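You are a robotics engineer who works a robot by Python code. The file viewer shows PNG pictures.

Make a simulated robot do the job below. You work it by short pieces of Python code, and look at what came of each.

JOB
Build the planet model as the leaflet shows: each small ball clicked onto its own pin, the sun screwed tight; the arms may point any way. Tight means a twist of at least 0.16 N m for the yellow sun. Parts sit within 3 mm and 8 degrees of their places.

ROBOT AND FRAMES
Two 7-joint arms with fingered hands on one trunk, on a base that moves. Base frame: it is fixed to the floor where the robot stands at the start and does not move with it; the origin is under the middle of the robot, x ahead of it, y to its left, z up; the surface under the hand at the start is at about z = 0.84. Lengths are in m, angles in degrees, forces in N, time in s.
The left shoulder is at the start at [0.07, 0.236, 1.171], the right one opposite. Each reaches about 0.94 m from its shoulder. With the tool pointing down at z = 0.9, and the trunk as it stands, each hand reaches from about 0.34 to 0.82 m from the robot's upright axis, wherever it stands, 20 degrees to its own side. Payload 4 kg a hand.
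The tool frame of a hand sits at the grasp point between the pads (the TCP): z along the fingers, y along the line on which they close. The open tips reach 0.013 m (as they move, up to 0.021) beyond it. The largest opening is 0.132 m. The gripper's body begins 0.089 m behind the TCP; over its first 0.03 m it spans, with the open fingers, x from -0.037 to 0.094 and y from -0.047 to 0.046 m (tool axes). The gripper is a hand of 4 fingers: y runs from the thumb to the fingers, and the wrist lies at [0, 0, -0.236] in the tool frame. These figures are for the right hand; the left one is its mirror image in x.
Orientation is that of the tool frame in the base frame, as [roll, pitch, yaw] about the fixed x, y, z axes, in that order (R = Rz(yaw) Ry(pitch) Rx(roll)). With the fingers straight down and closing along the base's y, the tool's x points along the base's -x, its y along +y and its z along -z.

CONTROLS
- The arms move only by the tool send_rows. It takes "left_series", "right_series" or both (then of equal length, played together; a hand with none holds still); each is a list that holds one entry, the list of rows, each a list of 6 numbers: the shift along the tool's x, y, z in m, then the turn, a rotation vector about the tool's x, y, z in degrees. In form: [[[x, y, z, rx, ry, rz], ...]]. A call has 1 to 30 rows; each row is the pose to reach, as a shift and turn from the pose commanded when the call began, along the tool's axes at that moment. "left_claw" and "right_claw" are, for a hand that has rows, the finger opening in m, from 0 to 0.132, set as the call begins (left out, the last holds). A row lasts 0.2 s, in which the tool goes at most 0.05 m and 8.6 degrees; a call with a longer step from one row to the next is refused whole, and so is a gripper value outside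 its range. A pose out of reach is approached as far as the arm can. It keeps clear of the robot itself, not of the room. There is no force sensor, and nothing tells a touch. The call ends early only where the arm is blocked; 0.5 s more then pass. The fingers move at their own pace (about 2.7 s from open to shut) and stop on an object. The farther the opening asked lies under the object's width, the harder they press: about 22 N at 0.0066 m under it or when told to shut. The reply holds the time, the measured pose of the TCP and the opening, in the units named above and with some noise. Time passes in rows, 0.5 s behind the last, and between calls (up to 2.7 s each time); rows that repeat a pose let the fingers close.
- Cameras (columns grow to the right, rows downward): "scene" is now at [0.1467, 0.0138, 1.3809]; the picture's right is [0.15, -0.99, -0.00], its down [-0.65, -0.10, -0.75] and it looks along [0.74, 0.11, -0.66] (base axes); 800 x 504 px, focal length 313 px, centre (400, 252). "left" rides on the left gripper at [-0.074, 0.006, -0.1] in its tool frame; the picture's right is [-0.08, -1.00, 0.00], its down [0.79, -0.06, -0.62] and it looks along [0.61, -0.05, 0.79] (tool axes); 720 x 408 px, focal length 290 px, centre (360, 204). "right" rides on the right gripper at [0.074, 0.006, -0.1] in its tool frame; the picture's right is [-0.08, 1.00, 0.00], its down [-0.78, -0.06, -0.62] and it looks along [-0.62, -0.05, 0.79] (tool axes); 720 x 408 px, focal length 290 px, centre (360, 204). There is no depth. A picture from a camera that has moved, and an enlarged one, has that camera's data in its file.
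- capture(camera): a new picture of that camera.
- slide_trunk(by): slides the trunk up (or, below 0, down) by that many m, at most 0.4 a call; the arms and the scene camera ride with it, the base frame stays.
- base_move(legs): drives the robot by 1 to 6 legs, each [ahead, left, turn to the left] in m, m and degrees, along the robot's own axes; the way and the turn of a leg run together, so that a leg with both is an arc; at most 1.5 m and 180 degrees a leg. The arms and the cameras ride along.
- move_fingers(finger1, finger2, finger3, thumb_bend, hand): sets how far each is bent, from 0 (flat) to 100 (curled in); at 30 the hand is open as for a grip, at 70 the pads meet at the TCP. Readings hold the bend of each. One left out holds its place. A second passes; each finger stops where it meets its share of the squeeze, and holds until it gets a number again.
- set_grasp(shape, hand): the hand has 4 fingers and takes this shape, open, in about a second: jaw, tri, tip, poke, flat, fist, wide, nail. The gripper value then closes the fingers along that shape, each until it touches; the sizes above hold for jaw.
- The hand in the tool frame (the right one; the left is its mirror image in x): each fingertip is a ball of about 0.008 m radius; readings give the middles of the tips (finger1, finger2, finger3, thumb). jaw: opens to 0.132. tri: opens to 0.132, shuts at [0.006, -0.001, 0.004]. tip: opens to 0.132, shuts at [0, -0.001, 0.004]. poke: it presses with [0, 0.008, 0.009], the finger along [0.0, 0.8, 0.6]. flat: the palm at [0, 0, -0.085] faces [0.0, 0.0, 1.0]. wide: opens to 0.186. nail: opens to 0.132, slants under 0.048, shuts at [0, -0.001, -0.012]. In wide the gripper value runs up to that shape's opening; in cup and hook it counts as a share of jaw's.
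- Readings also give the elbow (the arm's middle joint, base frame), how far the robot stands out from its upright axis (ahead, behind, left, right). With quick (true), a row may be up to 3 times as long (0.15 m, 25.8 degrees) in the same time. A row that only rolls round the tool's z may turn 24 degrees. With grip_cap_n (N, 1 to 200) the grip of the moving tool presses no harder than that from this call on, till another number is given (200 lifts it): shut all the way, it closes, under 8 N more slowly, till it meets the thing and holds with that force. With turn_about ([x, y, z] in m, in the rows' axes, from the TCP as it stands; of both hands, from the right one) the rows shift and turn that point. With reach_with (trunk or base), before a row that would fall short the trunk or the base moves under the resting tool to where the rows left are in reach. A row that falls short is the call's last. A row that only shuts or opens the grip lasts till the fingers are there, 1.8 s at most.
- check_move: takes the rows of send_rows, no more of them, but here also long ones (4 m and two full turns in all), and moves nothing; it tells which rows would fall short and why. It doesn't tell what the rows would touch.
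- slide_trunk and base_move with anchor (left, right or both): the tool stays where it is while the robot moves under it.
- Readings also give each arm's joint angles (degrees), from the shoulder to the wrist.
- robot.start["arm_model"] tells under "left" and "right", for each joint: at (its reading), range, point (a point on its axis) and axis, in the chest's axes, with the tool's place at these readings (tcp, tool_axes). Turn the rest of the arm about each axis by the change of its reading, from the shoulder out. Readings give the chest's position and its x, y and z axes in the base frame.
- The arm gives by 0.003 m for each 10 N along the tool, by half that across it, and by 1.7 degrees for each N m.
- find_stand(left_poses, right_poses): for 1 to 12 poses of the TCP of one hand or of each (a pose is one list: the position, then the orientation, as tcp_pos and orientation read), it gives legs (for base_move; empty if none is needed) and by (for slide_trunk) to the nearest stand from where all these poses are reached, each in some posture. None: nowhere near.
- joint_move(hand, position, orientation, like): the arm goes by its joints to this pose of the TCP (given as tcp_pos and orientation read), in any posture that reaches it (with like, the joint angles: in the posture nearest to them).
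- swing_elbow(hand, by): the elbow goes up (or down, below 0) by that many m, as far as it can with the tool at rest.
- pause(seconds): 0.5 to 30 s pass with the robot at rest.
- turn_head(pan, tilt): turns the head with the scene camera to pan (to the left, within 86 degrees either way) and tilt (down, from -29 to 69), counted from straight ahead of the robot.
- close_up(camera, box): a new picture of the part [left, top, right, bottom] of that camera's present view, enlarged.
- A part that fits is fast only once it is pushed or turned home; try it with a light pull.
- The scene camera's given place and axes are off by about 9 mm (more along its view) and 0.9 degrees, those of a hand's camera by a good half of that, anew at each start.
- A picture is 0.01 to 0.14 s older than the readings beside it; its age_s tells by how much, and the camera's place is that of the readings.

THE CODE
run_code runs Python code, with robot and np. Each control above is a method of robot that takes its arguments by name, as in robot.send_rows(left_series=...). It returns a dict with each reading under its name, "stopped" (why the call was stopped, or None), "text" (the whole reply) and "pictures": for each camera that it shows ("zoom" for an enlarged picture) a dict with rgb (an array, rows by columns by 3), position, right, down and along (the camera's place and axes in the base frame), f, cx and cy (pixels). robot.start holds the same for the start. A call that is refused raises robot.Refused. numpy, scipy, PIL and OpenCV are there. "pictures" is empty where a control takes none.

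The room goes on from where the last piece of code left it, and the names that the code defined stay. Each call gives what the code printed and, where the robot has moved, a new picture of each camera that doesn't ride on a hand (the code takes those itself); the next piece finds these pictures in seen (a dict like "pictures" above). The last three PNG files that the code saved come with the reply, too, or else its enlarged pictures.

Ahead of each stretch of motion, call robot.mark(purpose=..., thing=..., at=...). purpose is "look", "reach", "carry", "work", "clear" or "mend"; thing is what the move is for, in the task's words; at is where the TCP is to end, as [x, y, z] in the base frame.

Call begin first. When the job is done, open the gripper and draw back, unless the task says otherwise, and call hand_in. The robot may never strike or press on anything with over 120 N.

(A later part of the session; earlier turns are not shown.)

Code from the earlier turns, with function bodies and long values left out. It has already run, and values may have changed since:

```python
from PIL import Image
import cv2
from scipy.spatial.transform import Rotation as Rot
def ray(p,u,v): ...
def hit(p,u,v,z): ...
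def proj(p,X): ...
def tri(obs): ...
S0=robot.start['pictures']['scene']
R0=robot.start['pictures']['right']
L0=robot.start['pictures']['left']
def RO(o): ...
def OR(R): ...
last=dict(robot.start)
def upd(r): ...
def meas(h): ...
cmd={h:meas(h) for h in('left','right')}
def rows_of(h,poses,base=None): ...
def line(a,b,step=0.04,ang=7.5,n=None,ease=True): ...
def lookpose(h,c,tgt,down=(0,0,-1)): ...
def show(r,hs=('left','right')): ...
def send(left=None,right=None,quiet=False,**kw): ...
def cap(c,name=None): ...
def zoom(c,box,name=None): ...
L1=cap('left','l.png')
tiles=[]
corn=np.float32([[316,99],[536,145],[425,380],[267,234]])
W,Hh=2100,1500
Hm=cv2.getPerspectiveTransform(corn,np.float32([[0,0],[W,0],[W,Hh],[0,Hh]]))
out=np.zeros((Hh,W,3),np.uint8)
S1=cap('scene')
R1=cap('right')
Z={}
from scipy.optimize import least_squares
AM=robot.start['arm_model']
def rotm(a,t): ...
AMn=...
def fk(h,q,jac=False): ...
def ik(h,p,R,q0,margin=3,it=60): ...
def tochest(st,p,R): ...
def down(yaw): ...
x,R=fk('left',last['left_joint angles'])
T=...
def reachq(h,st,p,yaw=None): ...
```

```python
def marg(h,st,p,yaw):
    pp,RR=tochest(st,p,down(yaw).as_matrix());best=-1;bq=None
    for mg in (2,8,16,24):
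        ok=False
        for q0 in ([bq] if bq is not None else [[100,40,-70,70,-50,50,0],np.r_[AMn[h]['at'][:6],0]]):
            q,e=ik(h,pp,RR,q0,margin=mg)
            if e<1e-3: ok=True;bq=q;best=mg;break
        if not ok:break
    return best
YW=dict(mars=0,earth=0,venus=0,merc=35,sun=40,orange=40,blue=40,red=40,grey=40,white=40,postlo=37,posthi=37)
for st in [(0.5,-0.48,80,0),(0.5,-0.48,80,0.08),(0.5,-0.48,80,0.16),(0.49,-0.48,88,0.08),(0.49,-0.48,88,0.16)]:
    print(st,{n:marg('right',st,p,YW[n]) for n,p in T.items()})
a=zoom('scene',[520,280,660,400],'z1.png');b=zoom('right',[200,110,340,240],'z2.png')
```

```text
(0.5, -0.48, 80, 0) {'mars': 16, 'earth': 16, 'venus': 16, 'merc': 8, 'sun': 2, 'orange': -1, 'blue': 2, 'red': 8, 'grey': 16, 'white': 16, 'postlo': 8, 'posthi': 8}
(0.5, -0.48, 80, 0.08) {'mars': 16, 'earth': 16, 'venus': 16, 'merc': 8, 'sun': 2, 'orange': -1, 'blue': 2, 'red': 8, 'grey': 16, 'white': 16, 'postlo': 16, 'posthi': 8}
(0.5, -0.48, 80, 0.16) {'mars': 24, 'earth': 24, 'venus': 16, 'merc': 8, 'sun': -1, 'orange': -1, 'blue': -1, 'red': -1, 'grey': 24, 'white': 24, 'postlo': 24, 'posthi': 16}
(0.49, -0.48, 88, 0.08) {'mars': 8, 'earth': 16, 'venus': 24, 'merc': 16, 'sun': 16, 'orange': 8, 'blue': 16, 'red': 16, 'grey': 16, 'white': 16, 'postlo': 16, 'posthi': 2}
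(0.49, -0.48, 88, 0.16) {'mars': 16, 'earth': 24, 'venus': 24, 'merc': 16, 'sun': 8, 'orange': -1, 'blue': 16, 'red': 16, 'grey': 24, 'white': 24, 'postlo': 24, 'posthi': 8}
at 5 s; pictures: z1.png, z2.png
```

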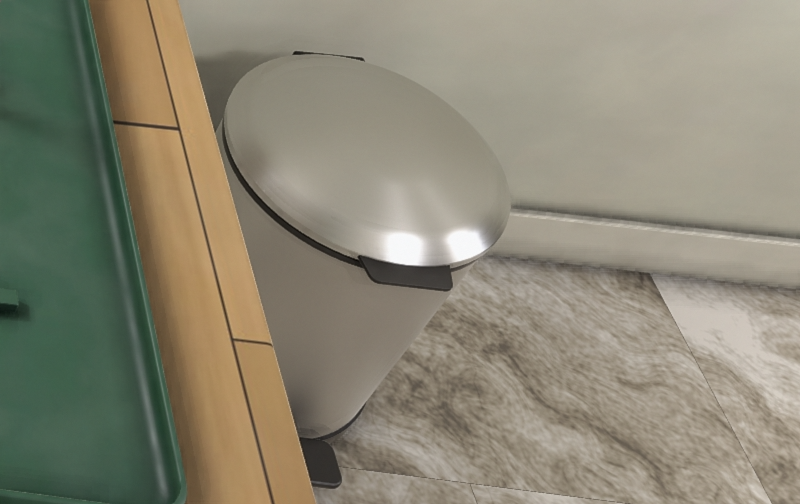

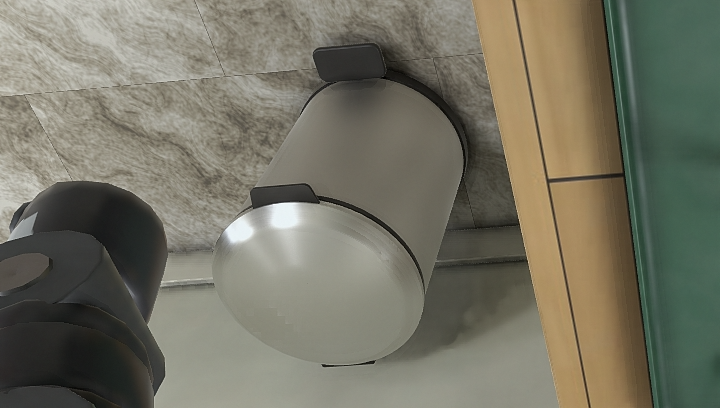

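```python
print('pedal',hit(a,338,486,0.03),hit(b,315,50,0.03),hit(b,378,44,0.03))
print('lip',tri([(a,451,290),(b,253,188)]),tri([(a,372,281),(b,308,184)]))
print('table edge',hit(b,472,0,0.84),hit(b,557,408,0.84),hit(a,178,0,0.84),hit(a,316,504,0.84))
c=zoom('left',[0,0,720,408])
print('base corners by height')
for z in (0.15,0.2,0.25,0.3):print(z,[hit(L0,u,v,z)[:2] for u,v in [(347,94),(457,99),(467,117),(455,166),(333,106),(332,155),(368,162),(424,164)]])
```

```text
pedal [ 0.8508 -0.6433  0.03  ] [ 0.8497 -0.6466  0.03  ] [ 0.8478 -0.5582  0.03  ]
lip (array([ 0.8649, -0.6202,  0.3701]), [array([0.8, 0.3]), array([0.7, 0.2])]) (array([ 0.8737, -0.5648,  0.3553]), [array([2.5, 1.3]), array([2. , 0.8])])
table edge [ 0.5142 -0.2414  0.84  ] [ 0.7572 -0.2382  0.84  ] [ 0.7051 -0.233   0.84  ] [ 0.4211 -0.2385  0.84  ]
base corners by height
0.15 [array([0.1635, 0.222 ]), array([ 0.1783, -0.2035]), array([ 0.1112, -0.264 ]), array([-0.1155, -0.2795]), array([0.113 , 0.2745]), array([-0.1039,  0.2742]), array([-0.1262,  0.1133]), array([-0.1164, -0.1381])]
0.2 [array([0.1793, 0.2209]), array([ 0.1934, -0.1858]), array([ 0.1292, -0.2436]), array([-0.0874, -0.2584]), array([0.131 , 0.2711]), array([-0.0764,  0.2709]), array([-0.0977,  0.117 ]), array([-0.0883, -0.1233])]
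0.25 [array([0.195 , 0.2198]), array([ 0.2084, -0.1682]), array([ 0.1473, -0.2233]), array([-0.0594, -0.2374]), array([0.1489, 0.2677]), array([-0.0488,  0.2675]), array([-0.0692,  0.1207]), array([-0.0603, -0.1085])]
0.3 [array([0.2107, 0.2188]), array([ 0.2235, -0.1505]), array([ 0.1653, -0.2029]), array([-0.0314, -0.2164]), array([0.1669, 0.2643]), array([-0.0213,  0.2641]), array([-0.0407,  0.1245]), array([-0.0322, -0.0937])]
at 5 s; pictures: 051_zoom.png
```

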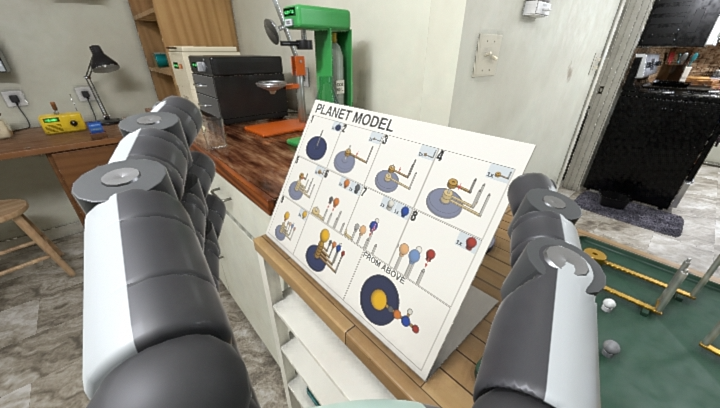

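```python
print(tri([(S1,338,321),(R1,664,75)]),tri([(S1,352,280.5),(R1,621,160)]))
for st in [(0.53,-0.56,92,0),(0.53,-0.56,98,0),(0.53,-0.56,98,0.06),(0.53,-0.565,104,0),(0.53,-0.565,104,0.06),(0.53,-0.565,104,0.12)]:
    print(st,{n:marg('right',st,p,YW[n]) for n,p in T.items()})
def tool(zdir,xdir):
    z=np.array(zdir,float);z/=np.linalg.norm(z);x=np.array(xdir,float);x-=z*(x@z);x/=np.linalg.norm(x);return Rot.from_matrix(np.array([x,np.cross(z,x),z]).T)
PL=(np.array([0.46,0.24,1.08]),tool([0.75,-0.55,-0.3],[0,0,-1]))
print(robot.check_move(left_series=[rows_of('left',line(cmd['left'],PL))])['text'])
```

```text
(array([0.5028, 0.1931, 0.8585]), [array([0.6, 2.2]), array([2.2, 3.4])]) (array([0.6157, 0.1948, 0.8595]), [array([0.3, 1.7]), array([1.4, 2.5])])
(0.53, -0.56, 92, 0) {'mars': 16, 'earth': 16, 'venus': 16, 'merc': 16, 'sun': 2, 'orange': -1, 'blue': -1, 'red': -1, 'grey': 16, 'white': 16, 'postlo': 8, 'posthi': 2}
(0.53, -0.56, 98, 0) {'mars': 8, 'earth': 16, 'venus': 16, 'merc': 16, 'sun': 16, 'orange': -1, 'blue': -1, 'red': 8, 'grey': 16, 'white': 16, 'postlo': 8, 'posthi': -1}
(0.53, -0.56, 98, 0.06) {'mars': 16, 'earth': 16, 'venus': 16, 'merc': 16, 'sun': 16, 'orange': -1, 'blue': -1, 'red': 8, 'grey': 16, 'white': 16, 'postlo': 8, 'posthi': 2}
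(0.53, -0.565, 104, 0) {'mars': 8, 'earth': 8, 'venus': 16, 'merc': 16, 'sun': 16, 'orange': -1, 'blue': 8, 'red': 8, 'grey': 16, 'white': 16, 'postlo': 2, 'posthi': -1}
(0.53, -0.565, 104, 0.06) {'mars': 16, 'earth': 16, 'venus': 16, 'merc': 16, 'sun': 16, 'orange': -1, 'blue': 8, 'red': 16, 'grey': 16, 'white': 16, 'postlo': 8, 'posthi': -1}
(0.53, -0.565, 104, 0.12) {'mars': 16, 'earth': 16, 'venus': 24, 'merc': 24, 'sun': 16, 'orange': -1, 'blue': 8, 'red': 16, 'grey': 16, 'white': 16, 'postlo': 16, 'posthi': 2}
left hand would fall short: row 4, 5, 6, 7, 8, 9, 10, 11, 12 (row 4: joint 3, 7 at its end (1 is at the shoulder); short by 0.007 m and 1.0 degrees; the last pose is in reach with the trunk moved by 0.1 m; with reach_with the robot looks for a place from which the rows are in reach)
left fingertips at the last pose, as now bent (base frame): [[0.513, 0.293, 1.1], [0.507, 0.297, 1.078], [0.501, 0.301, 1.056], [0.417, 0.177, 1.079]]
at 5 s; pictures: scene
```

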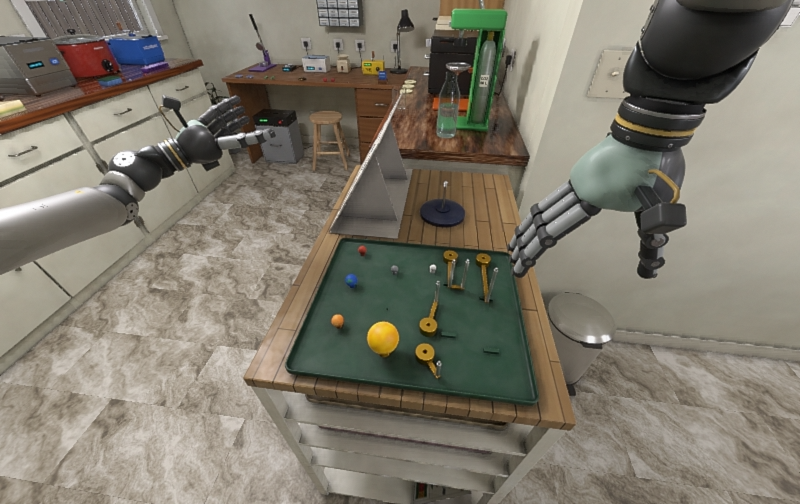

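```python
R_start=RO(robot.start['left_orientation'])
for s in (0.3,0.5):
    Rr=cmd['left'][1]*Rot.from_rotvec((cmd['left'][1].inv()*R_start).as_rotvec()*s)
    for p in ([0.5,0.28,1.08],[0.52,0.25,1.03]):
        print(s,p,Rr.as_matrix()[:,2],robot.check_move(left_series=[rows_of('left',line(cmd['left'],(np.array(p),Rr)))])['text'])
def leg(a,b):
    th=np.radians(b[2]-a[2]);c,s=np.cos(np.radians(a[2])),np.sin(np.radians(a[2]));d=np.array([[c,s],[-s,c]])@(np.array(b[:2])-a[:2])
    V=np.eye(2) if abs(th)<1e-6 else np.array([[np.sin(th),-(1-np.cos(th))],[1-np.cos(th),np.sin(th)]])/th
    return [*map(float,np.linalg.solve(V,d)),float(np.degrees(th))]
a0=last['robot x, y, heading'];print(a0,leg(a0,(0.08,-0.5,42)),leg((0.08,-0.5,42),(0.515,-0.565,96)))
```

```text
0.3 [0.5, 0.28, 1.08] [ 0.8081 -0.4904 -0.3263] left hand would fall short: row 4, 5, 6, 7, 8, 9, 10, 11 (row 4: joint 3, 7 at its end (1 is at the shoulder); short by 0.006 m and 1.0 degrees; another posture of the arm reaches the last pose; with reach_with the robot looks for a place from which the rows are in reach)
left fingertips at the last pose, as now bent (base frame): [[0.547, 0.34, 1.094], [0.54, 0.342, 1.072], [0.533, 0.344, 1.051], [0.465, 0.212, 1.085]]
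0.3 [0.52, 0.25, 1.03] [ 0.8081 -0.4904 -0.3263] left hand would fall short: row 5, 6, 7, 8, 9, 10, 11 (row 5: joint 3, 7 at its end (1 is at the shoulder); short by 0.039 m and 4.0 degrees; another posture of the arm reaches the last pose; with reach_with the robot looks for a place from which the rows are in reach)
left fingertips at the last pose, as now bent (base frame): [[0.567, 0.31, 1.044], [0.56, 0.312, 1.022], [0.552, 0.314, 1.001], [0.485, 0.182, 1.035]]
0.5 [0.5, 0.28, 1.08] [ 0.6927 -0.3496 -0.6308] left hand would fall short: row 4, 5, 6, 7, 8, 9, 10, 11 (row 4: joint 3, 7 at its end (1 is at the shoulder); short by 0.01 m and 2.0 degrees; another posture of the arm reaches the last pose; with reach_with the robot looks for a place from which the rows are in reach)
left fingertips at the last pose, as now bent (base frame): [[0.544, 0.344, 1.085], [0.529, 0.347, 1.067], [0.515, 0.35, 1.05], [0.475, 0.208, 1.087]]
0.5 [0.52, 0.25, 1.03] [ 0.6927 -0.3496 -0.6308] left hand would fall short: row 4, 5, 6, 7, 8, 9, 10 (row 4: joint 3, 7 at its end (1 is at the shoulder); short by 0.006 m and 1.0 degrees; another posture of the arm reaches the last pose; with reach_with the robot looks for a place from which the rows are in reach)
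left fingertips at the last pose, as now bent (base frame): [[0.563, 0.314, 1.035], [0.549, 0.317, 1.017], [0.535, 0.32, 1.0], [0.495, 0.178, 1.037]]
[0.0014, -0.0002, 0.2] [-0.108997424473974, -0.5057268771278708, 41.8] [0.09882452927006158, -0.4457155903636952, 54.0]
at 5 s; pictures: scene
```

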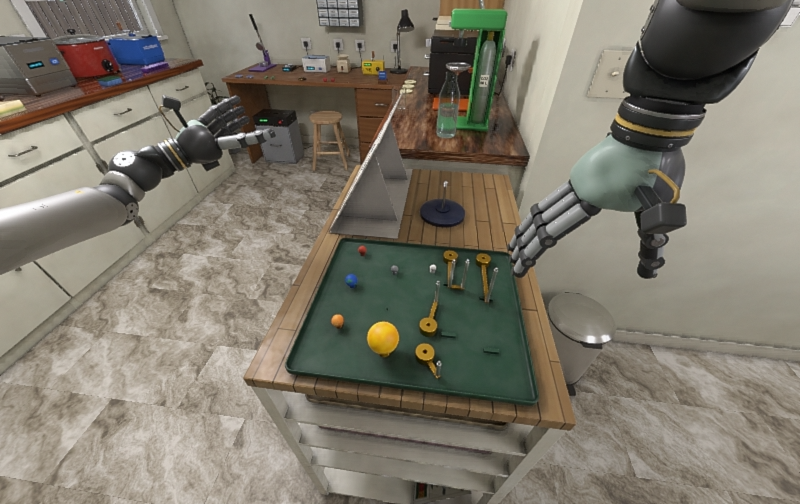

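```python
for q in ([50,35,-80,100,20,20,-130],[40,30,-60,100,0,10,-120],[60,35,-90,100,0,20,-120],[30,25,-40,95,0,0,-120],[70,40,-100,95,0,30,-130]):
    x,R,J,P=fk('left',q,True);print(q,x+[0,0,1.17],'elbow',P[3]+[0,0,1.17],'z',R[:,2],'x',R[:,0])
```

```text
[50, 35, -80, 100, 20, 20, -130] [ 0.5644 -0.0999  1.0177] elbow [0.3022 0.4094 0.9811] z [ 0.3114 -0.889   0.3357] x [-0.9098 -0.3809 -0.1647]
[40, 30, -60, 100, 0, 10, -120] [ 0.6029 -0.106   1.0099] elbow [0.2814 0.3856 0.9404] z [ 0.4304 -0.8758  0.2185] x [-0.9008 -0.4013  0.1662]
[60, 35, -90, 100, 0, 20, -120] [ 0.5031 -0.1382  0.9204] elbow [0.329  0.409  1.0201] z [ 0.0756 -0.9962 -0.0433] x [-0.9971 -0.0755 -0.0046]
[30, 25, -40, 95, 0, 0, -120] [0.7162 0.0085 1.0088] elbow [0.2499 0.364  0.9031] z [ 0.7561 -0.6172  0.2179] x [-0.6498 -0.6677  0.3633]
[70, 40, -100, 95, 0, 30, -130] [ 0.5332 -0.0697  0.8944] elbow [0.3337 0.4351 1.0684] z [ 0.0263 -0.9867 -0.1606] x [-0.9702  0.0136 -0.2419]
at 5 s; pictures: none, as the robot has not moved
```

```python
for q in ([15,20,-20,105,0,-10,-120],[10,20,-15,100,0,0,-120],[5,20,-20,100,0,0,-130],[10,25,-25,100,0,10,-130]):
    x,R,J,P=fk('left',q,True);print(q,x+[0,0,1.17],'elbow',P[3]+[0,0,1.17],'z',R[:,2],'x',R[:,0])
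```

```text
[15, 20, -20, 105, 0, -10, -120] [0.7142 0.1263 1.0136] elbow [0.1815 0.3442 0.8597] z [ 0.9126 -0.35    0.2116] x [-0.406  -0.7123  0.5726]
[10, 20, -15, 100, 0, 0, -120] [0.7141 0.1782 0.9683] elbow [0.1546 0.3467 0.8519] z [ 0.9229 -0.2989  0.2428] x [-0.3851 -0.7089  0.5909]
[5, 20, -20, 100, 0, 0, -130] [0.6793 0.1295 0.8935] elbow [0.1258 0.3442 0.8445] z [ 0.9173 -0.3759  0.1312] x [-0.3901 -0.7828  0.4848]
[10, 25, -25, 100, 0, 10, -130] [0.6696 0.1005 0.9512] elbow [0.1512 0.3703 0.8602] z [ 0.8132 -0.5045  0.2903] x [-0.5811 -0.7318  0.356 ]
at 5 s; pictures: none, as the robot has not moved
```

```python
Pst=(np.array([0.48,0.22,1.185]),RO(robot.start['left_orientation']))
Pst=(Pst[0],Pst[1]*Rot.from_rotvec((Pst[1].inv()*cmd['left'][1]).as_rotvec()*0.15))
path=line(cmd['left'],Pst)
t=robot.check_move(left_series=[rows_of('left',path)])['text'];print(t)
if t.startswith('every'):
    robot.mark(purpose='clear',thing='leaflet',at=list(map(float,Pst[0])))
    send(left=path)
    a0=last['robot x, y, heading']
    robot.mark(purpose='reach',thing='long arm',at=[0.635,-0.095,1.12])
    r=upd(robot.base_move(legs=[leg(a0,(0.08,-0.5,42)),leg((0.08,-0.5,42),(0.515,-0.57,96))]))
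    print(r['text'])
```

```text
every row is in reach
left fingertips at the last pose, as now bent (base frame): [[0.51, 0.292, 1.181], [0.488, 0.293, 1.175], [0.465, 0.295, 1.169], [0.473, 0.145, 1.187]]
t 9.0 stopped None
left [0.4791 0.221  1.1854] [-175.7, 15.0, 175.9] w 0.132 q [157.8, 42.3, -120.7, 111.5, -78.8, 39.8, -119.9] err mm [-0.9  1.   0.4] deg [-0.2 -0.3  0.2]
t: 14.6
left_tcp_pos: [0.2316, -0.1057, 1.1851]
left_orientation: [-175.6, 14.6, -88.0]
left_gripper_width: 0.132
left_shape: jaw
left_bend: [30.0, 30.0, 30.0, 30.0]
left_fingertips: [[-0.0237, 0.0738, 0.005], [-0.0004, 0.0738, 0.0052], [0.0229, 0.0741, 0.005], [0.0, -0.0762, 0.0043]]
left_joint angles: [157.7, 42.1, -120.8, 111.1, -79.0, 40.3, -120.3]
left_elbow: [0.0405, -0.4179, 1.4199]
right_tcp_pos: [0.6208, -0.0891, 1.1192]
right_orientation: [-179.9, -0.2, -83.8]
right_gripper_width: 0.1319
right_shape: jaw
right_bend: [30.0, 30.0, 30.0, 30.0]
right_fingertips: [[0.0226, 0.0736, 0.0047], [0.0005, 0.0747, 0.0049], [-0.023, 0.0741, 0.0044], [-0.0001, -0.0752, 0.004]]
right_joint angles: [144.0, 31.8, -113.7, 108.9, -83.8, 44.3, 69.8]
right_elbow: [0.8701, -0.2549, 1.4159]
trunk travel left (down, up): [-0.65, 0.29]
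robot x, y, heading: [0.5079, -0.5614, 96.1]
stands out: [0.547, 0.288, 0.53, 0.468]
chest position: [0.5041, -0.5559, 1.1701]
chest axes: [[-0.1073, 0.9942, -0.0025], [-0.9942, -0.1073, -0.0015], [-0.0017, 0.0024, 1.0]]
head pan, tilt: [8.5, 41.3]
at 15 s; pictures: scene
```

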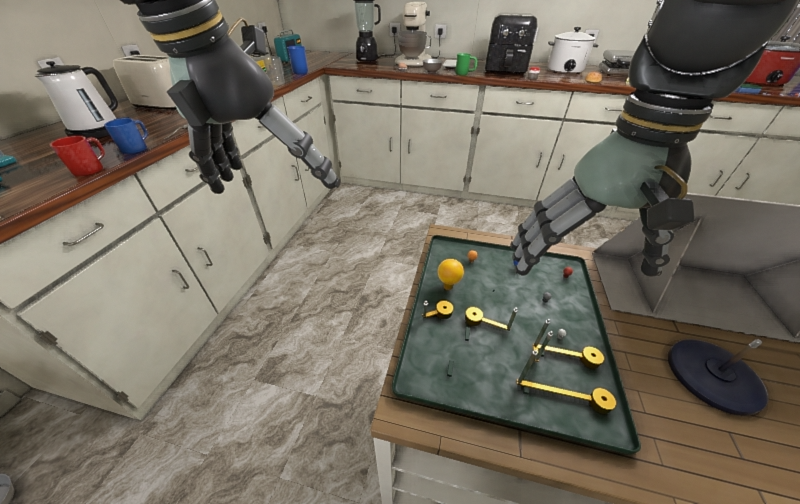

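```python
for tz in (0.04,0.08,0.12,0.16):
    st=(0.5079,-0.5614,96.1,tz);out=[]
    for p in [(0.97,0,0.865),(0.97,0,0.96),(0.97,0,1.0),(0.97,-0.12,0.95),(0.97,-0.12,0.99),(0.88,-0.05,0.95),(0.755,-0.108,0.86),(0.755,-0.108,0.97),(0.616,0.195,0.86),(0.503,0.193,0.86)]:
        out.append(marg('right',st,p,37))
    print(tz,out)
st=(0.5079,-0.5614,96.1,0.08)
pp,RR=tochest(st,(0.97,0,0.97),down(37).as_matrix());print(ik('right',pp,RR,last['right_joint angles']))
pp,RR=tochest(st,(0.755,-0.108,0.86),down(0).as_matrix());print(ik('right',pp,RR,last['right_joint angles']))
```

```text
0.04 [8, 2, 2, -1, -1, 2, 16, 8, -1, -1]
0.08 [16, 8, 2, -1, -1, 8, 16, 8, -1, -1]
0.12 [16, 8, 8, 2, -1, 8, 16, 8, -1, -1]
0.16 [24, 16, 8, 8, 2, 16, 24, 16, -1, -1]
(array([ 129.0272,   60.8552, -143.9032,   85.9755,  -72.8366,   19.1551, -101.5758]), np.float64(1.392533204800037e-05))
(array([ 115.0803,   50.2441, -140.0069,  120.9005,  -56.3659,   -0.7809,  -20.5641]), np.float64(1.3096857265403832e-05))
at 15 s; pictures: none, as the robot has not moved
```

```python
robot.mark(purpose='look',thing='parts and base',at=[0.62,-0.089,1.22])
r=upd(robot.slide_trunk(by=0.10))
r=upd(robot.turn_head(pan=-36,tilt=50))
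print(r['text'])
for i in range(4):
    r=robot.capture(camera='right');p=r['pictures']['right'];print(p['position'],p['along'],p['age_s'],list(r.keys()))
for i in range(3):
    r=robot.capture(camera='scene');p=r['pictures']['scene'];print(p['position'],p['along'])
Image.fromarray(cap('right')['rgb']).save('r.png')
```

```text
t: 17.9
left_tcp_pos: [0.2334, -0.1059, 1.285]
left_orientation: [-175.7, 14.5, -88.0]
left_gripper_width: 0.132
left_shape: jaw
left_bend: [30.0, 30.0, 30.0, 30.0]
left_fingertips: [[-0.0237, 0.0738, 0.005], [-0.0004, 0.0738, 0.0052], [0.0229, 0.0741, 0.005], [0.0, -0.0762, 0.0043]]
left_joint angles: [157.7, 42.1, -120.6, 111.0, -79.1, 40.3, -120.3]
left_elbow: [0.0412, -0.4177, 1.5188]
right_tcp_pos: [0.6216, -0.0894, 1.2198]
right_orientation: [180.0, 0.0, -83.9]
right_gripper_width: 0.1319
right_shape: jaw
right_bend: [30.0, 30.0, 30.0, 30.0]
right_fingertips: [[0.0226, 0.0736, 0.0047], [0.0005, 0.0747, 0.0049], [-0.023, 0.0741, 0.0044], [-0.0001, -0.0752, 0.004]]
right_joint angles: [144.0, 31.8, -113.7, 108.8, -83.8, 44.4, 69.7]
right_elbow: [0.8686, -0.2547, 1.5152]
trunk travel left (down, up): [-0.75, 0.19]
robot x, y, heading: [0.5081, -0.5614, 96.0]
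stands out: [0.547, 0.288, 0.529, 0.469]
chest position: [0.5052, -0.555, 1.27]
chest axes: [[-0.107, 0.9943, -0.0029], [-0.9943, -0.107, -0.0003], [-0.0006, 0.0028, 1.0]]
head pan, tilt: [-36.0, 50.0]
[ 0.6242 -0.1609  1.3202] [-0.0186  0.6155 -0.7879] 0.028 ['stopped', 'text', 'taken', 'pictures']
[ 0.6242 -0.1609  1.3202] [-0.0186  0.6155 -0.7879] 0.028 ['stopped', 'text', 'taken', 'pictures']
[ 0.6242 -0.1609  1.3202] [-0.0186  0.6155 -0.7879] 0.028 ['stopped', 'text', 'taken', 'pictures']
[ 0.6242 -0.1609  1.3202] [-0.0186  0.6155 -0.7879] 0.028 ['stopped', 'text', 'taken', 'pictures']
[ 0.5416 -0.431   1.4665] [ 0.3206  0.5549 -0.7677]
[ 0.5416 -0.431   1.4665] [ 0.3206  0.5549 -0.7677]
[ 0.5416 -0.431   1.4665] [ 0.3206  0.5549 -0.7677]
at 18 s; pictures: scene, r.png
```

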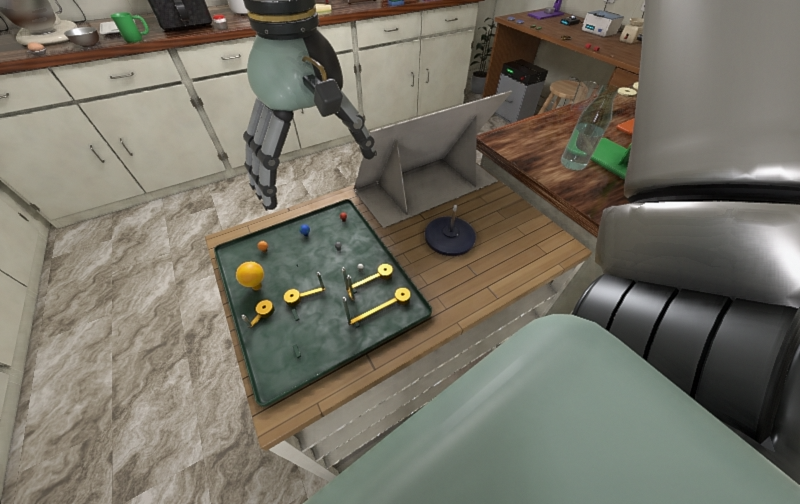

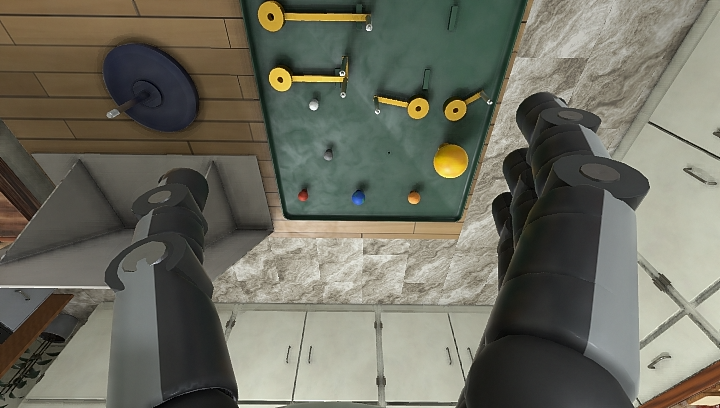

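```python
import pickle
cmd={h:meas(h) for h in('left','right')}
S2=cap('scene');R2=cap('right')
px=dict(hM=((402.5,294),(271,16)),hE=((385,269.5),(280,79)),hV=((291.5,295.5),(418,108)),hY=((264,306.5),(455.5,110.5)),sun=((249.5,274.5),(451,161)),orange=((262.5,245.5),(413.5,198)),blue=((305,229.5),(358.5,198)),red=((343.5,215.5),(303,196)),grey=((337.5,244.5),(328,155)),white=((360.5,265.5),(313.5,105)),post=((456,205),(109.5,116)))
LM={}
for n,(a,b) in px.items():
    X,e=tri([(S2,*a),(R2,*b)]);LM[n]=X;print(n,X,e)
SZ={'scene':(800,504),'right':(720,408),'left':(720,408)}
def zat(c,P,X,k=6,name=None):
    u,v=proj(P,X);W,H=SZ[c];w,h=W/k,H/k
    x0=np.clip(u-w/2,0,W-w);y0=np.clip(v-h/2,0,H-h)
    return zoom(c,[x0,y0,x0+w,y0+h],name)
def crop(p,X,s=120,out=300,marks=()):
    u,v=proj(p,X) if len(X)==3 else X
    k=out/(2*s);M=np.array([[k,0,out/2-k*u],[0,k,out/2-k*v]])
    im=cv2.warpAffine(p['rgb'],M,(out,out),flags=cv2.INTER_CUBIC)
    for m in marks:
        m=np.atleast_2d(m)
        for q in m:
            a=M@np.r_[q,1];cv2.circle(im,(int(round(a[0]*16)),int(round(a[1]*16))),16,(255,0,255),-1,cv2.LINE_AA,4)
    return im
def sheet(ims,nc,name):
    ims=list(ims)
    while len(ims)%nc: ims.append(np.zeros_like(ims[0]))
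    Image.fromarray(np.vstack([np.hstack(ims[i:i+nc]) for i in range(0,len(ims),nc)])).save(name)
V0={n:zat('right',R2,X) for n,X in LM.items()};H0={n:zat('scene',S2,X) for n,X in LM.items()}
sheet([crop(V0[n],LM[n]) for n in LM],4,'z1.png');sheet([crop(H0[n],LM[n],100) for n in LM],4,'z2.png')
print({k:v for k,v in V0['hE'].items() if k!='rgb'})
```

```text
hM [ 0.7316 -0.119   0.8891] [array([ 1.3, -0.6]), array([2.5, 0.4])]
hE [ 0.7289 -0.0454  0.8941] [array([ 1.5, -0.6]), array([2.7, 0.3])]
hV [ 0.5252 -0.0042  0.8843] [array([3.4, 0.3]), array([3.9, 2.4])]
hY [ 0.4661 -0.0003  0.881 ] [array([3.6, 0.6]), array([3.8, 2.7])]
sun [0.4627 0.0745 0.9071] [array([3.7, 1.2]), array([3.6, 3.2])]
orange [0.507  0.1691 0.8838] [array([3.3, 1.1]), array([3.1, 2.8])]
blue [0.6127 0.1579 0.8989] [array([2.3, 0.3]), array([2.5, 1.5])]
red [0.7098 0.1393 0.9186] [array([ 1.4, -0.3]), array([2. , 0.4])]
grey [0.6634 0.0664 0.906 ] [array([ 2.4, -0.3]), array([3.3, 1. ])]
white [ 0.6839 -0.0119  0.8996] [array([ 1.6, -0.4]), array([2.5, 0.6])]
post [ 0.9312 -0.0161  0.9725] [array([-0.5,  0.8]), array([-2.1,  0.6])]
{'position': array([ 0.6242, -0.1609,  1.3202]), 'right': array([-0.9996, -0.0309, -0.0005]), 'down': array([-0.0247,  0.7875,  0.6159]), 'along': array([-0.0186,  0.6155, -0.7879]), 'f': 1740.2, 'cx': 823.8, 'cy': 952.2, 'age_s': 0.028}
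at 18 s; pictures: z1.png, z2.png
```

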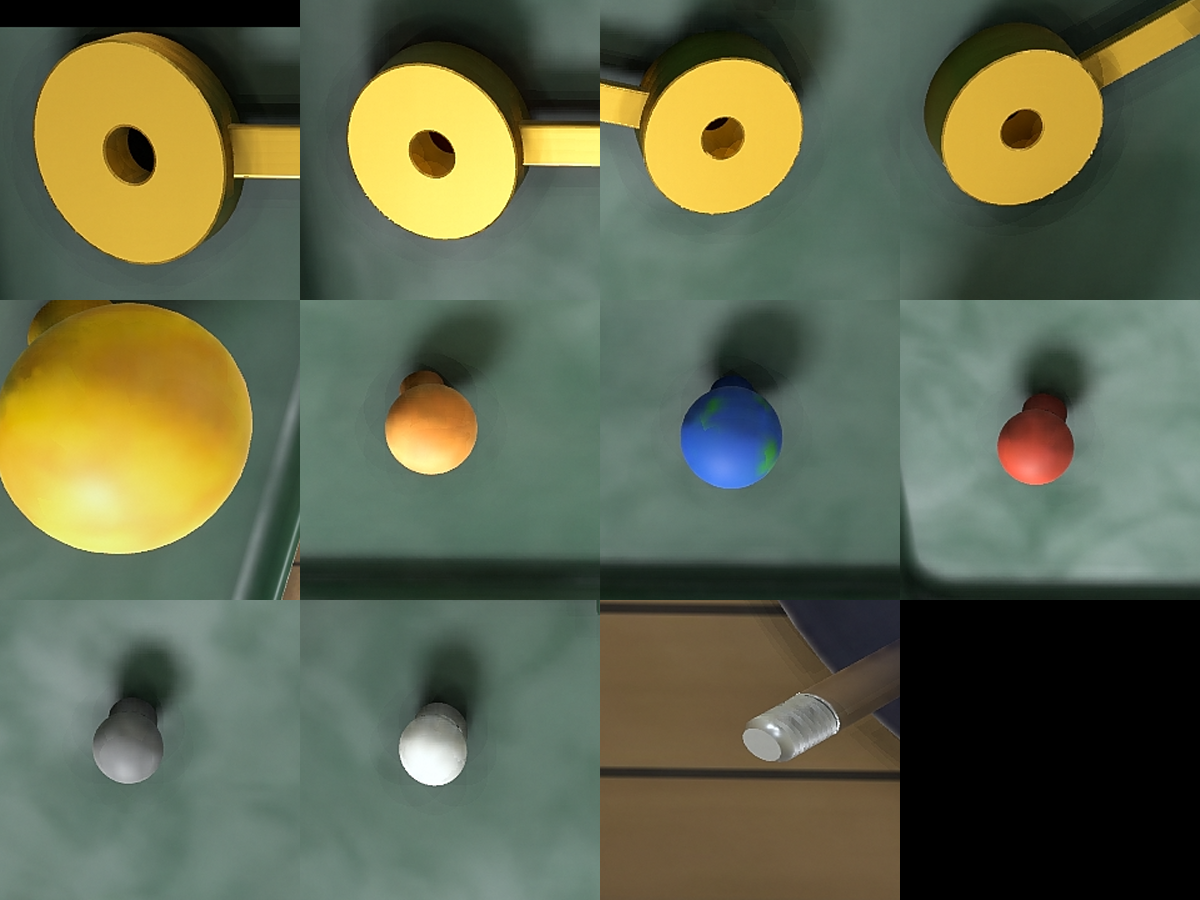

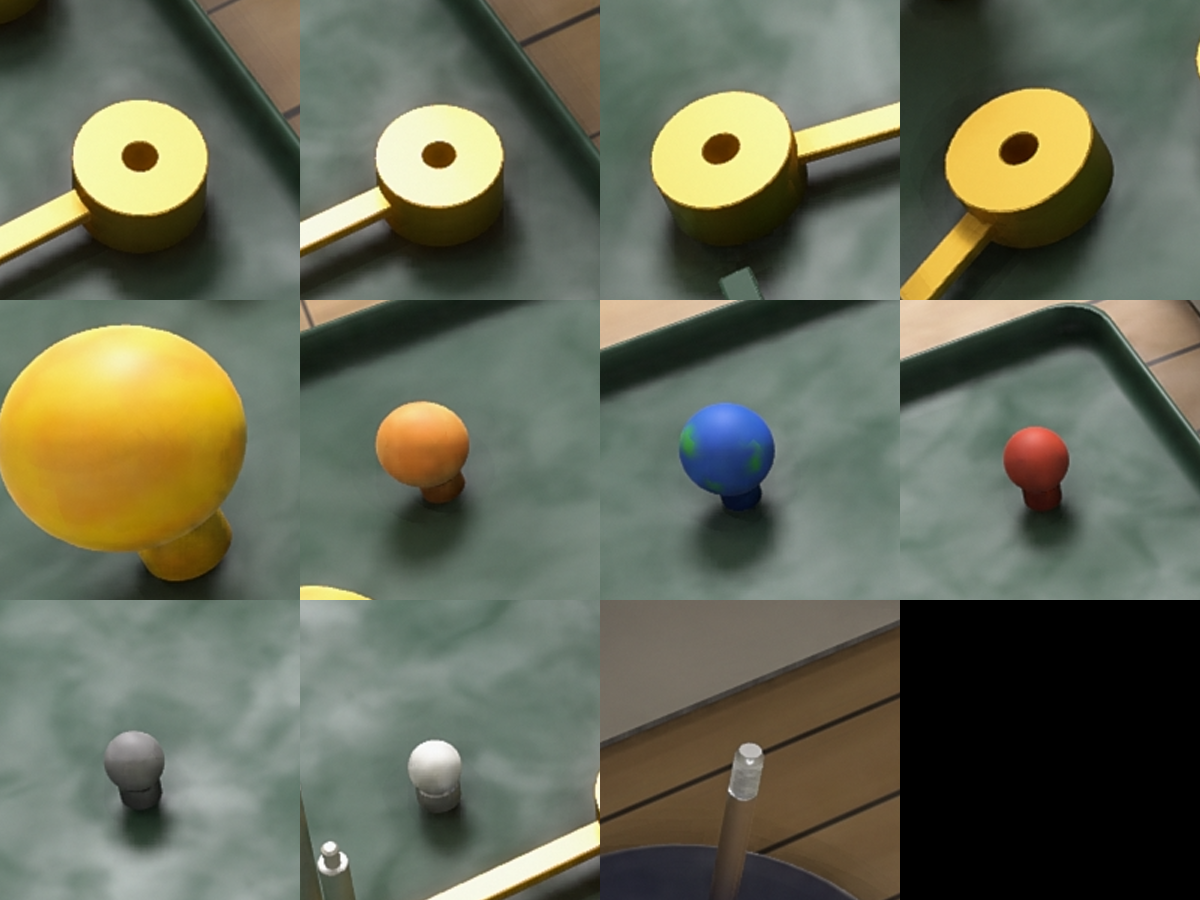

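```python
from scipy.ndimage import map_coordinates,gaussian_filter
def projN(p,X):
    d=np.atleast_2d(X)-p['position'];z=d@p['along']
    return np.c_[p['cx']+p['f']*(d@p['right'])/z,p['cy']+p['f']*(d@p['down'])/z]
def basis(n):
    n=np.array(n,float);n/=np.linalg.norm(n);a=np.cross(n,[1,0,0] if abs(n[0])<0.9 else [0,1,0]);a/=np.linalg.norm(a);return a,np.cross(n,a)
TH=np.linspace(0,2*np.pi,120,endpoint=False)
def circ(C,r,n=(0,0,1)):
    a,b=basis(n);return C+r*(np.outer(np.cos(TH),a)+np.outer(np.sin(TH),b))
def sph(p,C,r):
    d=C-p['position'];D=np.linalg.norm(d);return circ(C-d*(r/D)**2,r*np.sqrt(1-(r/D)**2),d)
def edges(p,uv,s,mode=None):
    if '_f' not in p: p['_f']=gaussian_filter(p['rgb'].astype(np.float32),(0.8,0.8,0))
    t=np.roll(uv,-1,0)-np.roll(uv,1,0);nr=np.c_[t[:,1],-t[:,0]];nr/=np.linalg.norm(nr,axis=1)[:,None]
    if np.mean(np.sum(nr*(uv-uv.mean(0)),1))<0:nr=-nr
    o=np.arange(-s-1,s+1.01,0.5);P=uv[:,None]+nr[:,None]*o[None,:,None]
    I=np.stack([map_coordinates(p['_f'][...,c],[P[...,1]-0.5,P[...,0]-0.5],order=1,mode='nearest') for c in range(3)],-1)
    G=I[:,4:]-I[:,:-4];g=np.linalg.norm(G,axis=-1) if mode is None else np.maximum(0,G@np.array(mode,float));oo=o[2:-2]
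    i=np.clip(g.argmax(1),1,len(oo)-2);k=np.arange(len(uv));a,b,c=g[k,i-1],g[k,i],g[k,i+1]
    d=oo[i]+0.5*np.clip(0.5*(a-c)/np.minimum(a-2*b+c,-1e-6),-1,1)
    H,W=p['rgb'].shape[:2];E=uv+nr*d[:,None]
    ok=(E[:,0]>2)&(E[:,0]<W-2)&(E[:,1]>2)&(E[:,1]<H-2)&(b>8)
    return E,nr,ok,b
def fitshape(p,X0,r,kind,n=(0,0,1),ss=(10,4,2),mode=None,mask=None,fixdist=False):
    f=(lambda C:projN(p,sph(p,C,r))) if kind=='s' else (lambda C:projN(p,circ(C,r,n)))
    C=np.array(X0,float);rng=np.random.default_rng(0)
    for s in ss:
        uv=f(C);E,nr,ok,b=edges(p,uv,s,mode)
        if mask is not None: ok&=mask(E,uv)
        if ok.sum()<12:return None
        d=C-p['position'];d/=np.linalg.norm(d);B=np.array([*basis(d),d])[:2 if fixdist else 3]
        J=np.stack([np.sum((f(C+1e-5*e)-uv)*nr,1)/1e-5 for e in B],1)[ok];y=np.sum((E-uv)*nr,1)[ok]
        best=None
        for _ in range(300):
            i=rng.choice(len(y),len(B),replace=False)
            try:x=np.linalg.solve(J[i],y[i])
            except Exception:continue
            sc=np.sum(np.exp(-((J@x-y)/0.7)**2))
            if best is None or sc>best[0]:best=(sc,x)
        x=best[1]
        for _ in range(5):
            w=np.exp(-((J@x-y)/0.9)**2/2);x=np.linalg.lstsq(J*w[:,None],y*w,rcond=None)[0]
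        C=C+x@B
    inl=np.abs(J@x-y)<0.9
    return dict(C=C,uv=proj(p,C),ang=r/np.linalg.norm(C-p['position']),n=int(inl.sum()),pts=E[ok][inl],curve=f(C))
RAD=dict(hM=.016,hE=.016,hV=.016,hY=.016,sun=.025,orange=.011,blue=.0125,red=.009,grey=.008,white=.007)
ZZ=dict(hM=.86,hE=.86,hV=.86,hY=.86,sun=.88,orange=.862,blue=.863,red=.86,grey=.859,white=.858,post=.93)
def meas1(p,n,X0,ss=(12,5,2)):
    if n[0]=='h':
        o=fitshape(p,X0,RAD[n],'c',ss=ss,mode=(-.7,-.7,0));h=fitshape(p,o['C'],0.004,'c',ss=(5,2),mode=(.7,.7,0))
        o['hole']=h;return o
    return fitshape(p,X0,RAD[n],'s',ss=ss)
F={};ims=[]
for key,V,P,j in(('R2',V0,R2,1),('S2',H0,S2,0)):
    for n in RAD:
        o=meas1(V[n],n,hit(P,*px[n][j],ZZ[n]));F[key,n]=(V[n],o)
        print(key,n,o['C'],o['n'],(np.round(o['hole']['uv']-o['uv'],2),round(o['hole']['ang']/o['ang'],3)) if 'hole' in o else '')
        ims.append(crop(V[n],o['uv'],130 if n=='sun' else 100 if n[0]=='h' else 55,240,[o['pts'],o['uv']]+([o['hole']['pts'][::3]] if 'hole' in o else [])))
sheet(ims,5,'z1.png')
```

```text
R2 hM [ 0.7379 -0.117   0.878 ] 99 (array([0.6 , 0.32]), np.float64(0.265))
R2 hE [ 0.7362 -0.0403  0.8784] 109 (array([-0.26,  0.55]), np.float64(0.276))
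R2 hV [ 0.53   -0.0049  0.8797] 117 (array([-0.16,  0.52]), np.float64(0.275))
R2 hY [ 0.4739 -0.0056  0.8843] 114 (array([-0.33,  0.14]), np.float64(0.259))
R2 sun [0.4805 0.0545 0.9345] 120 
R2 orange [0.5162 0.1526 0.8973] 119 
R2 blue [0.6172 0.1582 0.8937] 117 
R2 red [0.7169 0.1516 0.9011] 117 
R2 grey [0.6707 0.0797 0.8812] 107 
R2 white [0.6925 0.0009 0.8642] 108 
S2 hM [ 0.7263 -0.1233  0.8961] 120 (array([-0.05, -0.2 ]), np.float64(0.267))
S2 hE [ 0.7249 -0.0473  0.8966] 120 (array([-0.14, -0.31]), np.float64(0.266))
S2 hV [ 0.5198 -0.0102  0.8974] 120 (array([-0.12, -0.15]), np.float64(0.269))
S2 hY [ 0.4626 -0.0112  0.9007] 120 (array([ 0.12, -0.32]), np.float64(0.264))
S2 sun [0.4659 0.0325 0.9603] 119 
S2 orange [0.5036 0.1378 0.9193] 118 
S2 blue [0.6056 0.1465 0.9129] 118 
S2 red [0.7041 0.1345 0.9216] 109 
S2 grey [0.6608 0.0751 0.8944] 110 
S2 white [0.6846 0.0041 0.8736] 86
at 18 s; pictures: z1.png
```

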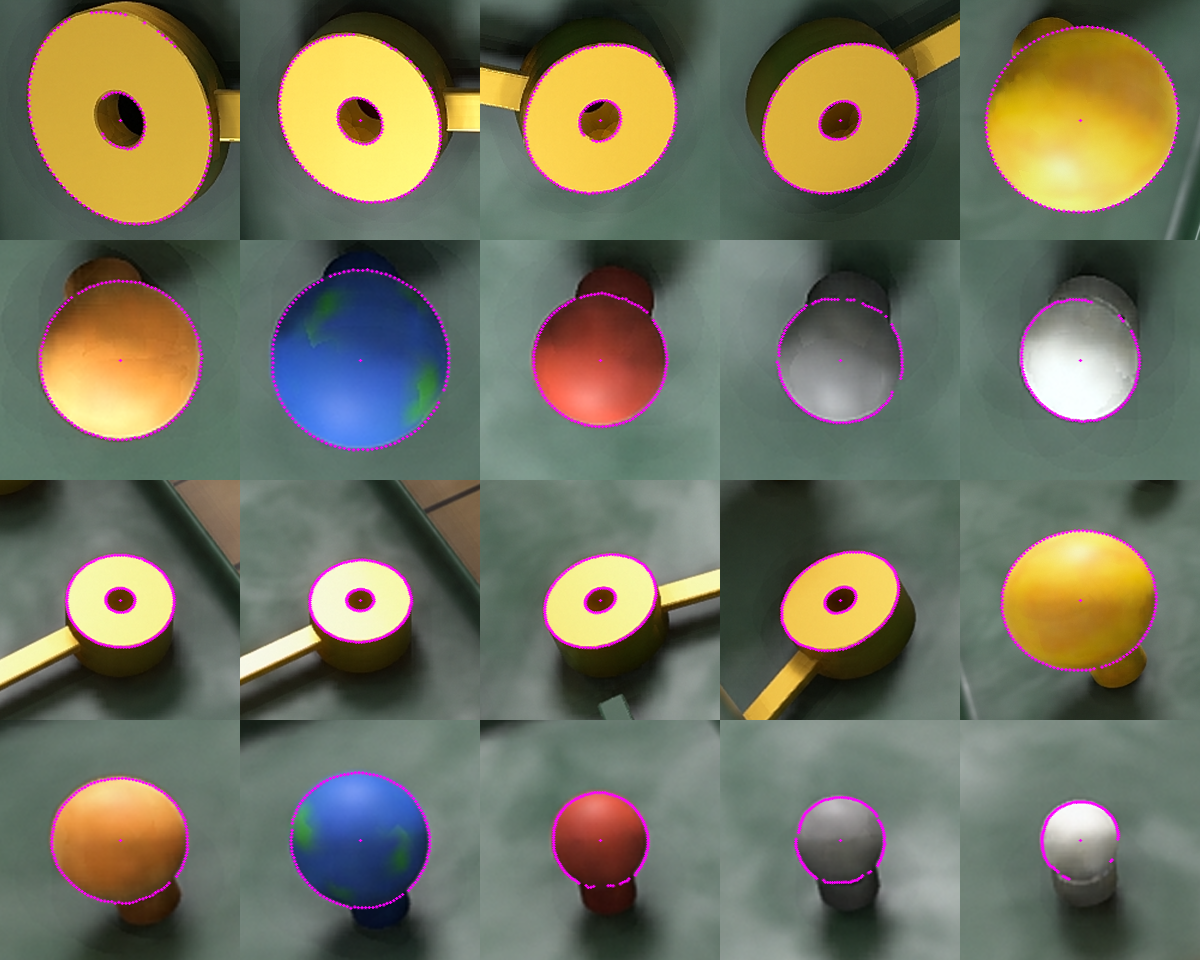

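```python
RAD.update(hM=.017,hE=.017,hV=.017,hY=.017,sun=.0275,orange=.012,blue=.0135,red=.0097,grey=.0085,white=.007)
init1={('S1','s_a'):dict(hV=(350,177),hY=(331,340)),('S1','s_b'):dict(red=(285,60),grey=(479,175),white=(709,166),blue=(219,243)),('S1','s_c'):dict(hE=(303,114),hM=(501,131)),
('R1','r_a'):dict(hY=(451,295)),('R1','r_b'):dict(hV=(431,171)),('R1','r_c'):dict(white=(590,308))}
ims=[]
def addF(key,n,p,uv):
    o=meas1(p,n,hit(p,*uv,ZZ[n]),ss=(14,5,2));F[key,n]=(p,o)
    ims.append(crop(p,o['uv'],o['ang']*p['f']*1.5,200,[o['pts'],o['uv']]));return o
for (key,z),d in init1.items():
    for n,uv in d.items(): addF(key,n,Z[z],uv)
def tozoom(P,p,uv): return proj(p,hit(P,*uv,0.86))
for key,P,z,n,uv in[('S1',S1,'s_e','orange',(338,321)),('S1',S1,'s_e','sun',(383,338.5)),('R1',R1,'r_c2','hM',(404,233)),('R1',R1,'r_c2','hE',(451,230)),('R1',R1,'r_e','orange',(664,75)),('R1',R1,'r_e','sun',(608,44))]:
    addF(key,n,Z[z],tozoom(P,Z[z],uv))
sheet(ims,6,'z1.png')
ims=[]
for p,uv in[(Z['s_d'],(335,124)),(Z['r_d'],tozoom(R1,Z['r_d'],(463,339))),(V0['post'],tozoom(R2,V0['post'],(109.5,116))),(H0['post'],tozoom(S2,H0['post'],(456,205)))]:
    print(uv);ims.append(crop(p,uv,40,320))
sheet(ims,4,'z2.png')
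```

```text
(335, 124)
[378.3283 354.1294]
[372.1594 200.0535]
[403.4778 247.2048]
at 18 s; pictures: z1.png, z2.png
```

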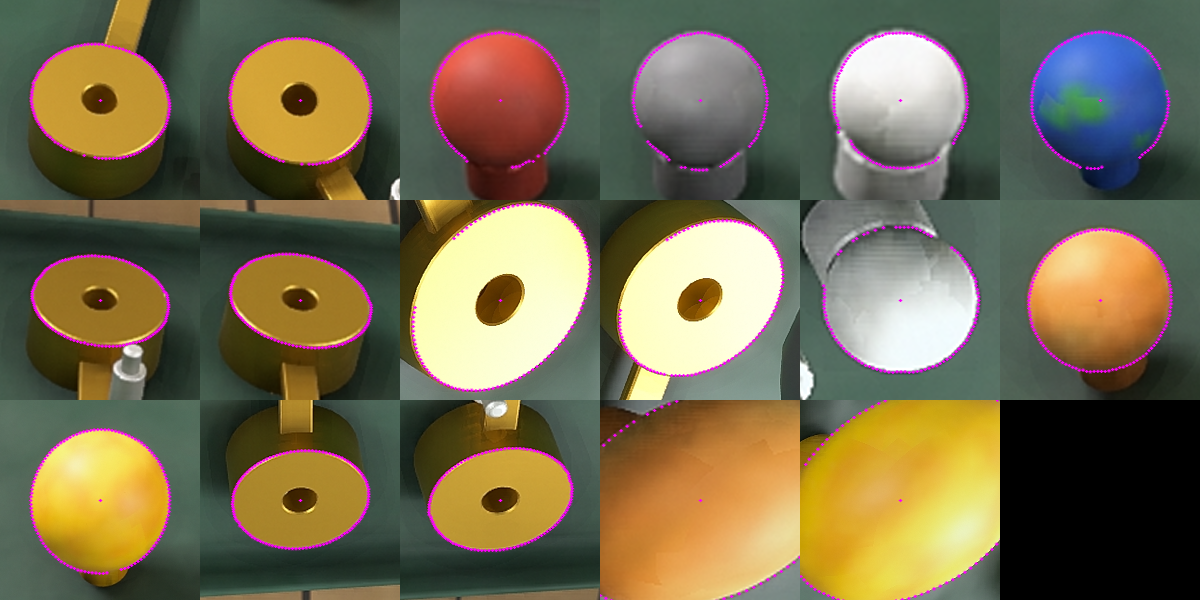

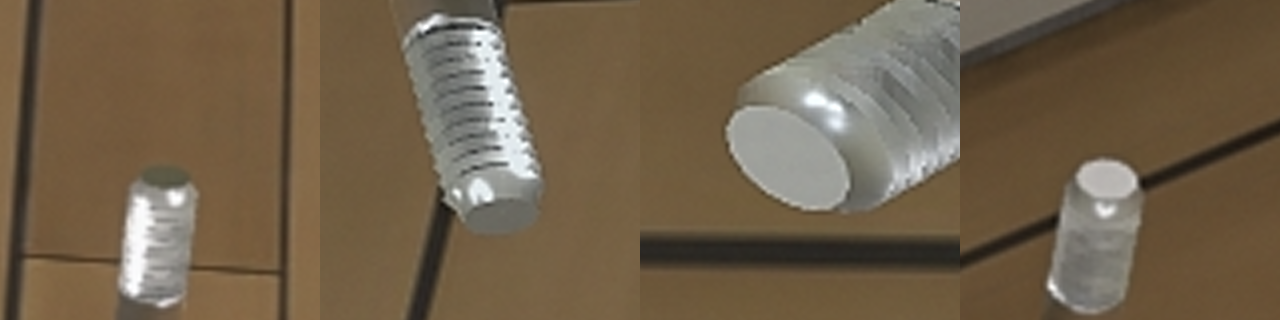

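```python
def crop(p,X,s=120,out=300,marks=()):
    u,v=proj(p,X) if len(X)==3 else X
    k=out/(2*s);M=np.array([[k,0,out/2-0.5-k*(u-0.5)],[0,k,out/2-0.5-k*(v-0.5)]])
    im=cv2.warpAffine(p['rgb'],M,(out,out),flags=cv2.INTER_CUBIC)
    for m in marks:
        for q in np.atleast_2d(m):
            a=M@np.r_[np.array(q)-0.5,1];cv2.circle(im,(int(round(a[0]*16)),int(round(a[1]*16))),14,(255,0,255),-1,cv2.LINE_AA,4)
    return im
STN={}   # station -> (camera, reported position, reported R (columns right,down,along), stand)
OBS=[]   # station, landmark, normalized xy, angular radius or None, sigma
def Rc(p):
    U,_,Vt=np.linalg.svd(np.array([p['right'],p['down'],p['along']]).T);return U@Vt
def addstn(k,c,p,stand=2): STN[k]=(c,np.array(p['position']),Rc(p),stand)
def addobs(k,n,p,uv,ang=None,sig=0.4):
    OBS[:]=[o for o in OBS if not(o[0]==k and o[1]==n)]
    OBS.append((k,n,np.array([(uv[0]-p['cx'])/p['f'],(uv[1]-p['cy'])/p['f']]),ang,sig/p['f']))
addstn('S1','scene',S1,1);addstn('R1','right',R1,1);addstn('S2','scene',S2);addstn('R2','right',R2)
for (k,n),(p,o) in F.items(): addobs(k,n,p,o['uv'],o['ang'],0.5)
addobs('S1','post',Z['s_d'],(337,128.75),sig=.6);addobs('R1','post',Z['r_d'],(384.6,368.6),sig=.6);addobs('R2','post',V0['post'],(369.9,200.05),sig=.6);addobs('S2','post',H0['post'],(400.7,252.2),sig=.6)
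for n in px: LM[n]=hit(R2,*px[n][1],ZZ[n])
MOUNT={'scene':np.zeros(6),'right':np.zeros(6)};SOFF={};STAND={1:np.zeros(3)}
SIGSTN={}
EXTRA=[]
def rv(w):
    t=np.linalg.norm(w);return np.eye(3) if t<1e-12 else rotm(w,t)
def truecam(c,pos,R,mount=None,so=None,stand=None):
    m=(mount or MOUNT)[c]
    if so is not None:
        piv=pos+R@np.array([0,0,0.124 if c!='scene' else 0]);Q=rv(so[3:]);pos=piv+Q@(pos-piv)+so[:3];R=Q@R
    if stand is not None:
        Q=rotm(np.array([0,0,1.]),stand[2]);pos=Q@(pos-[.6,0,0])+[.6+stand[0],stand[1],0];R=Q@R
    return pos+R@m[:3],R@rv(m[3:])
def rk(n): return 'hub' if n[0]=='h' else n.split('_')[0]
def BA(verbose=True):
    global LM
    cams=list(MOUNT);st=list(STN);lm=sorted({o[1] for o in OBS});rs=sorted({rk(o[1]) for o in OBS if o[3]});sd=list(STAND)
    RAD.setdefault('hub',.017)
    x0=np.concatenate([MOUNT[c] for c in cams]+[SOFF.get(s,np.zeros(6)) for s in st]+[LM[n] for n in lm]+[[RAD[r] for r in rs]]+[STAND[s] for s in sd])
    def un(x):
        i=0;M={};S={};L={};Rr={};D={}
        for c in cams:M[c]=x[i:i+6];i+=6
        for s in st:S[s]=x[i:i+6];i+=6
        for n in lm:L[n]=x[i:i+3];i+=3
        for r in rs:Rr[r]=x[i];i+=1
        for s in sd:D[s]=x[i:i+3];i+=3
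        return M,S,L,Rr,D
    def res(x,det=False):
        M,S,L,Rr,D=un(x);C={s:truecam(*STN[s][:3],M,S[s],D.get(STN[s][3])) for s in st};r=[];dd=[]
        for s,n,xy,ang,sg in OBS:
            d=C[s][1].T@(L[n]-C[s][0]);e=(d[:2]/d[2]-xy)/np.hypot(sg,6e-5/d[2]);r+=list(e)
            ea=0
            if ang: ea=(Rr[rk(n)]/np.linalg.norm(d)-ang)/np.hypot(sg,1.5e-4/d[2]);r.append(ea)
            dd.append((s,n,np.round(e,1),round(float(ea),1)))
        if det:return dd
        for c in cams:r+=list(M[c]/([.006,.006,.008,.01,.01,.01] if c=='scene' else [.0035,.0035,.0045,.006,.006,.006]))
        for s in st:r+=list(S[s]/SIGSTN.get(s,[5e-4]*3+[.0015]*3))
        for s in sd:r+=list(D[s]/[.003,.003,.004])
        r+=[(L[n][2]-L['hM'][2])/2e-4 for n in('hE','hV','hY')]
        for f in EXTRA:r+=list(f(M,S,L,C))
        return np.array(r)
    o=least_squares(res,x0,loss='soft_l1',f_scale=2,x_scale=1e-3)
    M,S,L,Rr,D=un(o.x);MOUNT.update(M);SOFF.update(S);LM.update(L);RAD.update(Rr);STAND.update(D)
    for n in('hM','hE','hV','hY'):RAD[n]=RAD['hub']
    sdv=un(np.sqrt(np.diag(np.linalg.inv(o.jac.T@o.jac))))
    if verbose:
        print('cost',round(o.cost,1),'n',len(o.fun)-len(o.x))
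        for c in cams:print(c,np.round(M[c][:3]*1e3,1),np.round(np.degrees(M[c][3:]),2),'+-',np.round(sdv[0][c][:3]*1e3,1),np.round(np.degrees(sdv[0][c][3:]),2))
        print('stand',D,'rad',{k:round(v*1e3,2) for k,v in Rr.items()})
        for n in lm:print(n,L[n],'+-',np.round(sdv[2][n]*1e3,1))
        print([d for d in res(o.x,True) if np.abs(np.r_[d[2],d[3]]).max()>2.5])
    return o
o=BA()
```

```text
cost 8.9 n 82
scene [4.3 8.  5.5] [ 0.47  0.11 -0.41] +- [1.5 3.  3. ] [0.1  0.17 0.17]
right [2.  3.8 0.1] [-0.39 -0.13 -0.11] +- [1.6 2.7 3.2] [0.08 0.15 0.18]
stand {1: array([0.0008, 0.0011, 0.0003])} rad {'blue': np.float64(13.51), 'grey': np.float64(8.5), 'hub': np.float64(16.88), 'orange': np.float64(12.03), 'red': np.float64(9.99), 'sun': np.float64(28.07), 'white': np.float64(7.23)}
blue [0.616  0.1902 0.8633] +- [2.4 2.7 4.4]
grey [0.673  0.1008 0.8577] +- [2.2 2.4 4.4]
hE [ 0.7408 -0.0286  0.861 ] +- [2.  2.1 4.4]
hM [ 0.7423 -0.1089  0.861 ] +- [1.9 1.9 4.4]
hV [0.5248 0.0089 0.8611] +- [1.8 2.  4.4]
hY [0.4643 0.0098 0.861 ] +- [1.8 2.1 4.4]
orange [0.5054 0.188  0.8617] +- [2.3 2.7 4.4]
post [0.9531 0.0005 0.948 ] +- [2.8 2.6 4.3]
red [0.7265 0.1923 0.8595] +- [2.6 2.9 4.5]
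sun [0.4621 0.0867 0.8904] +- [2.  2.3 4.3]
white [0.6935 0.0111 0.856 ] +- [2.  2.1 4.4]
[]
at 18 s; pictures: none, as the robot has not moved
```

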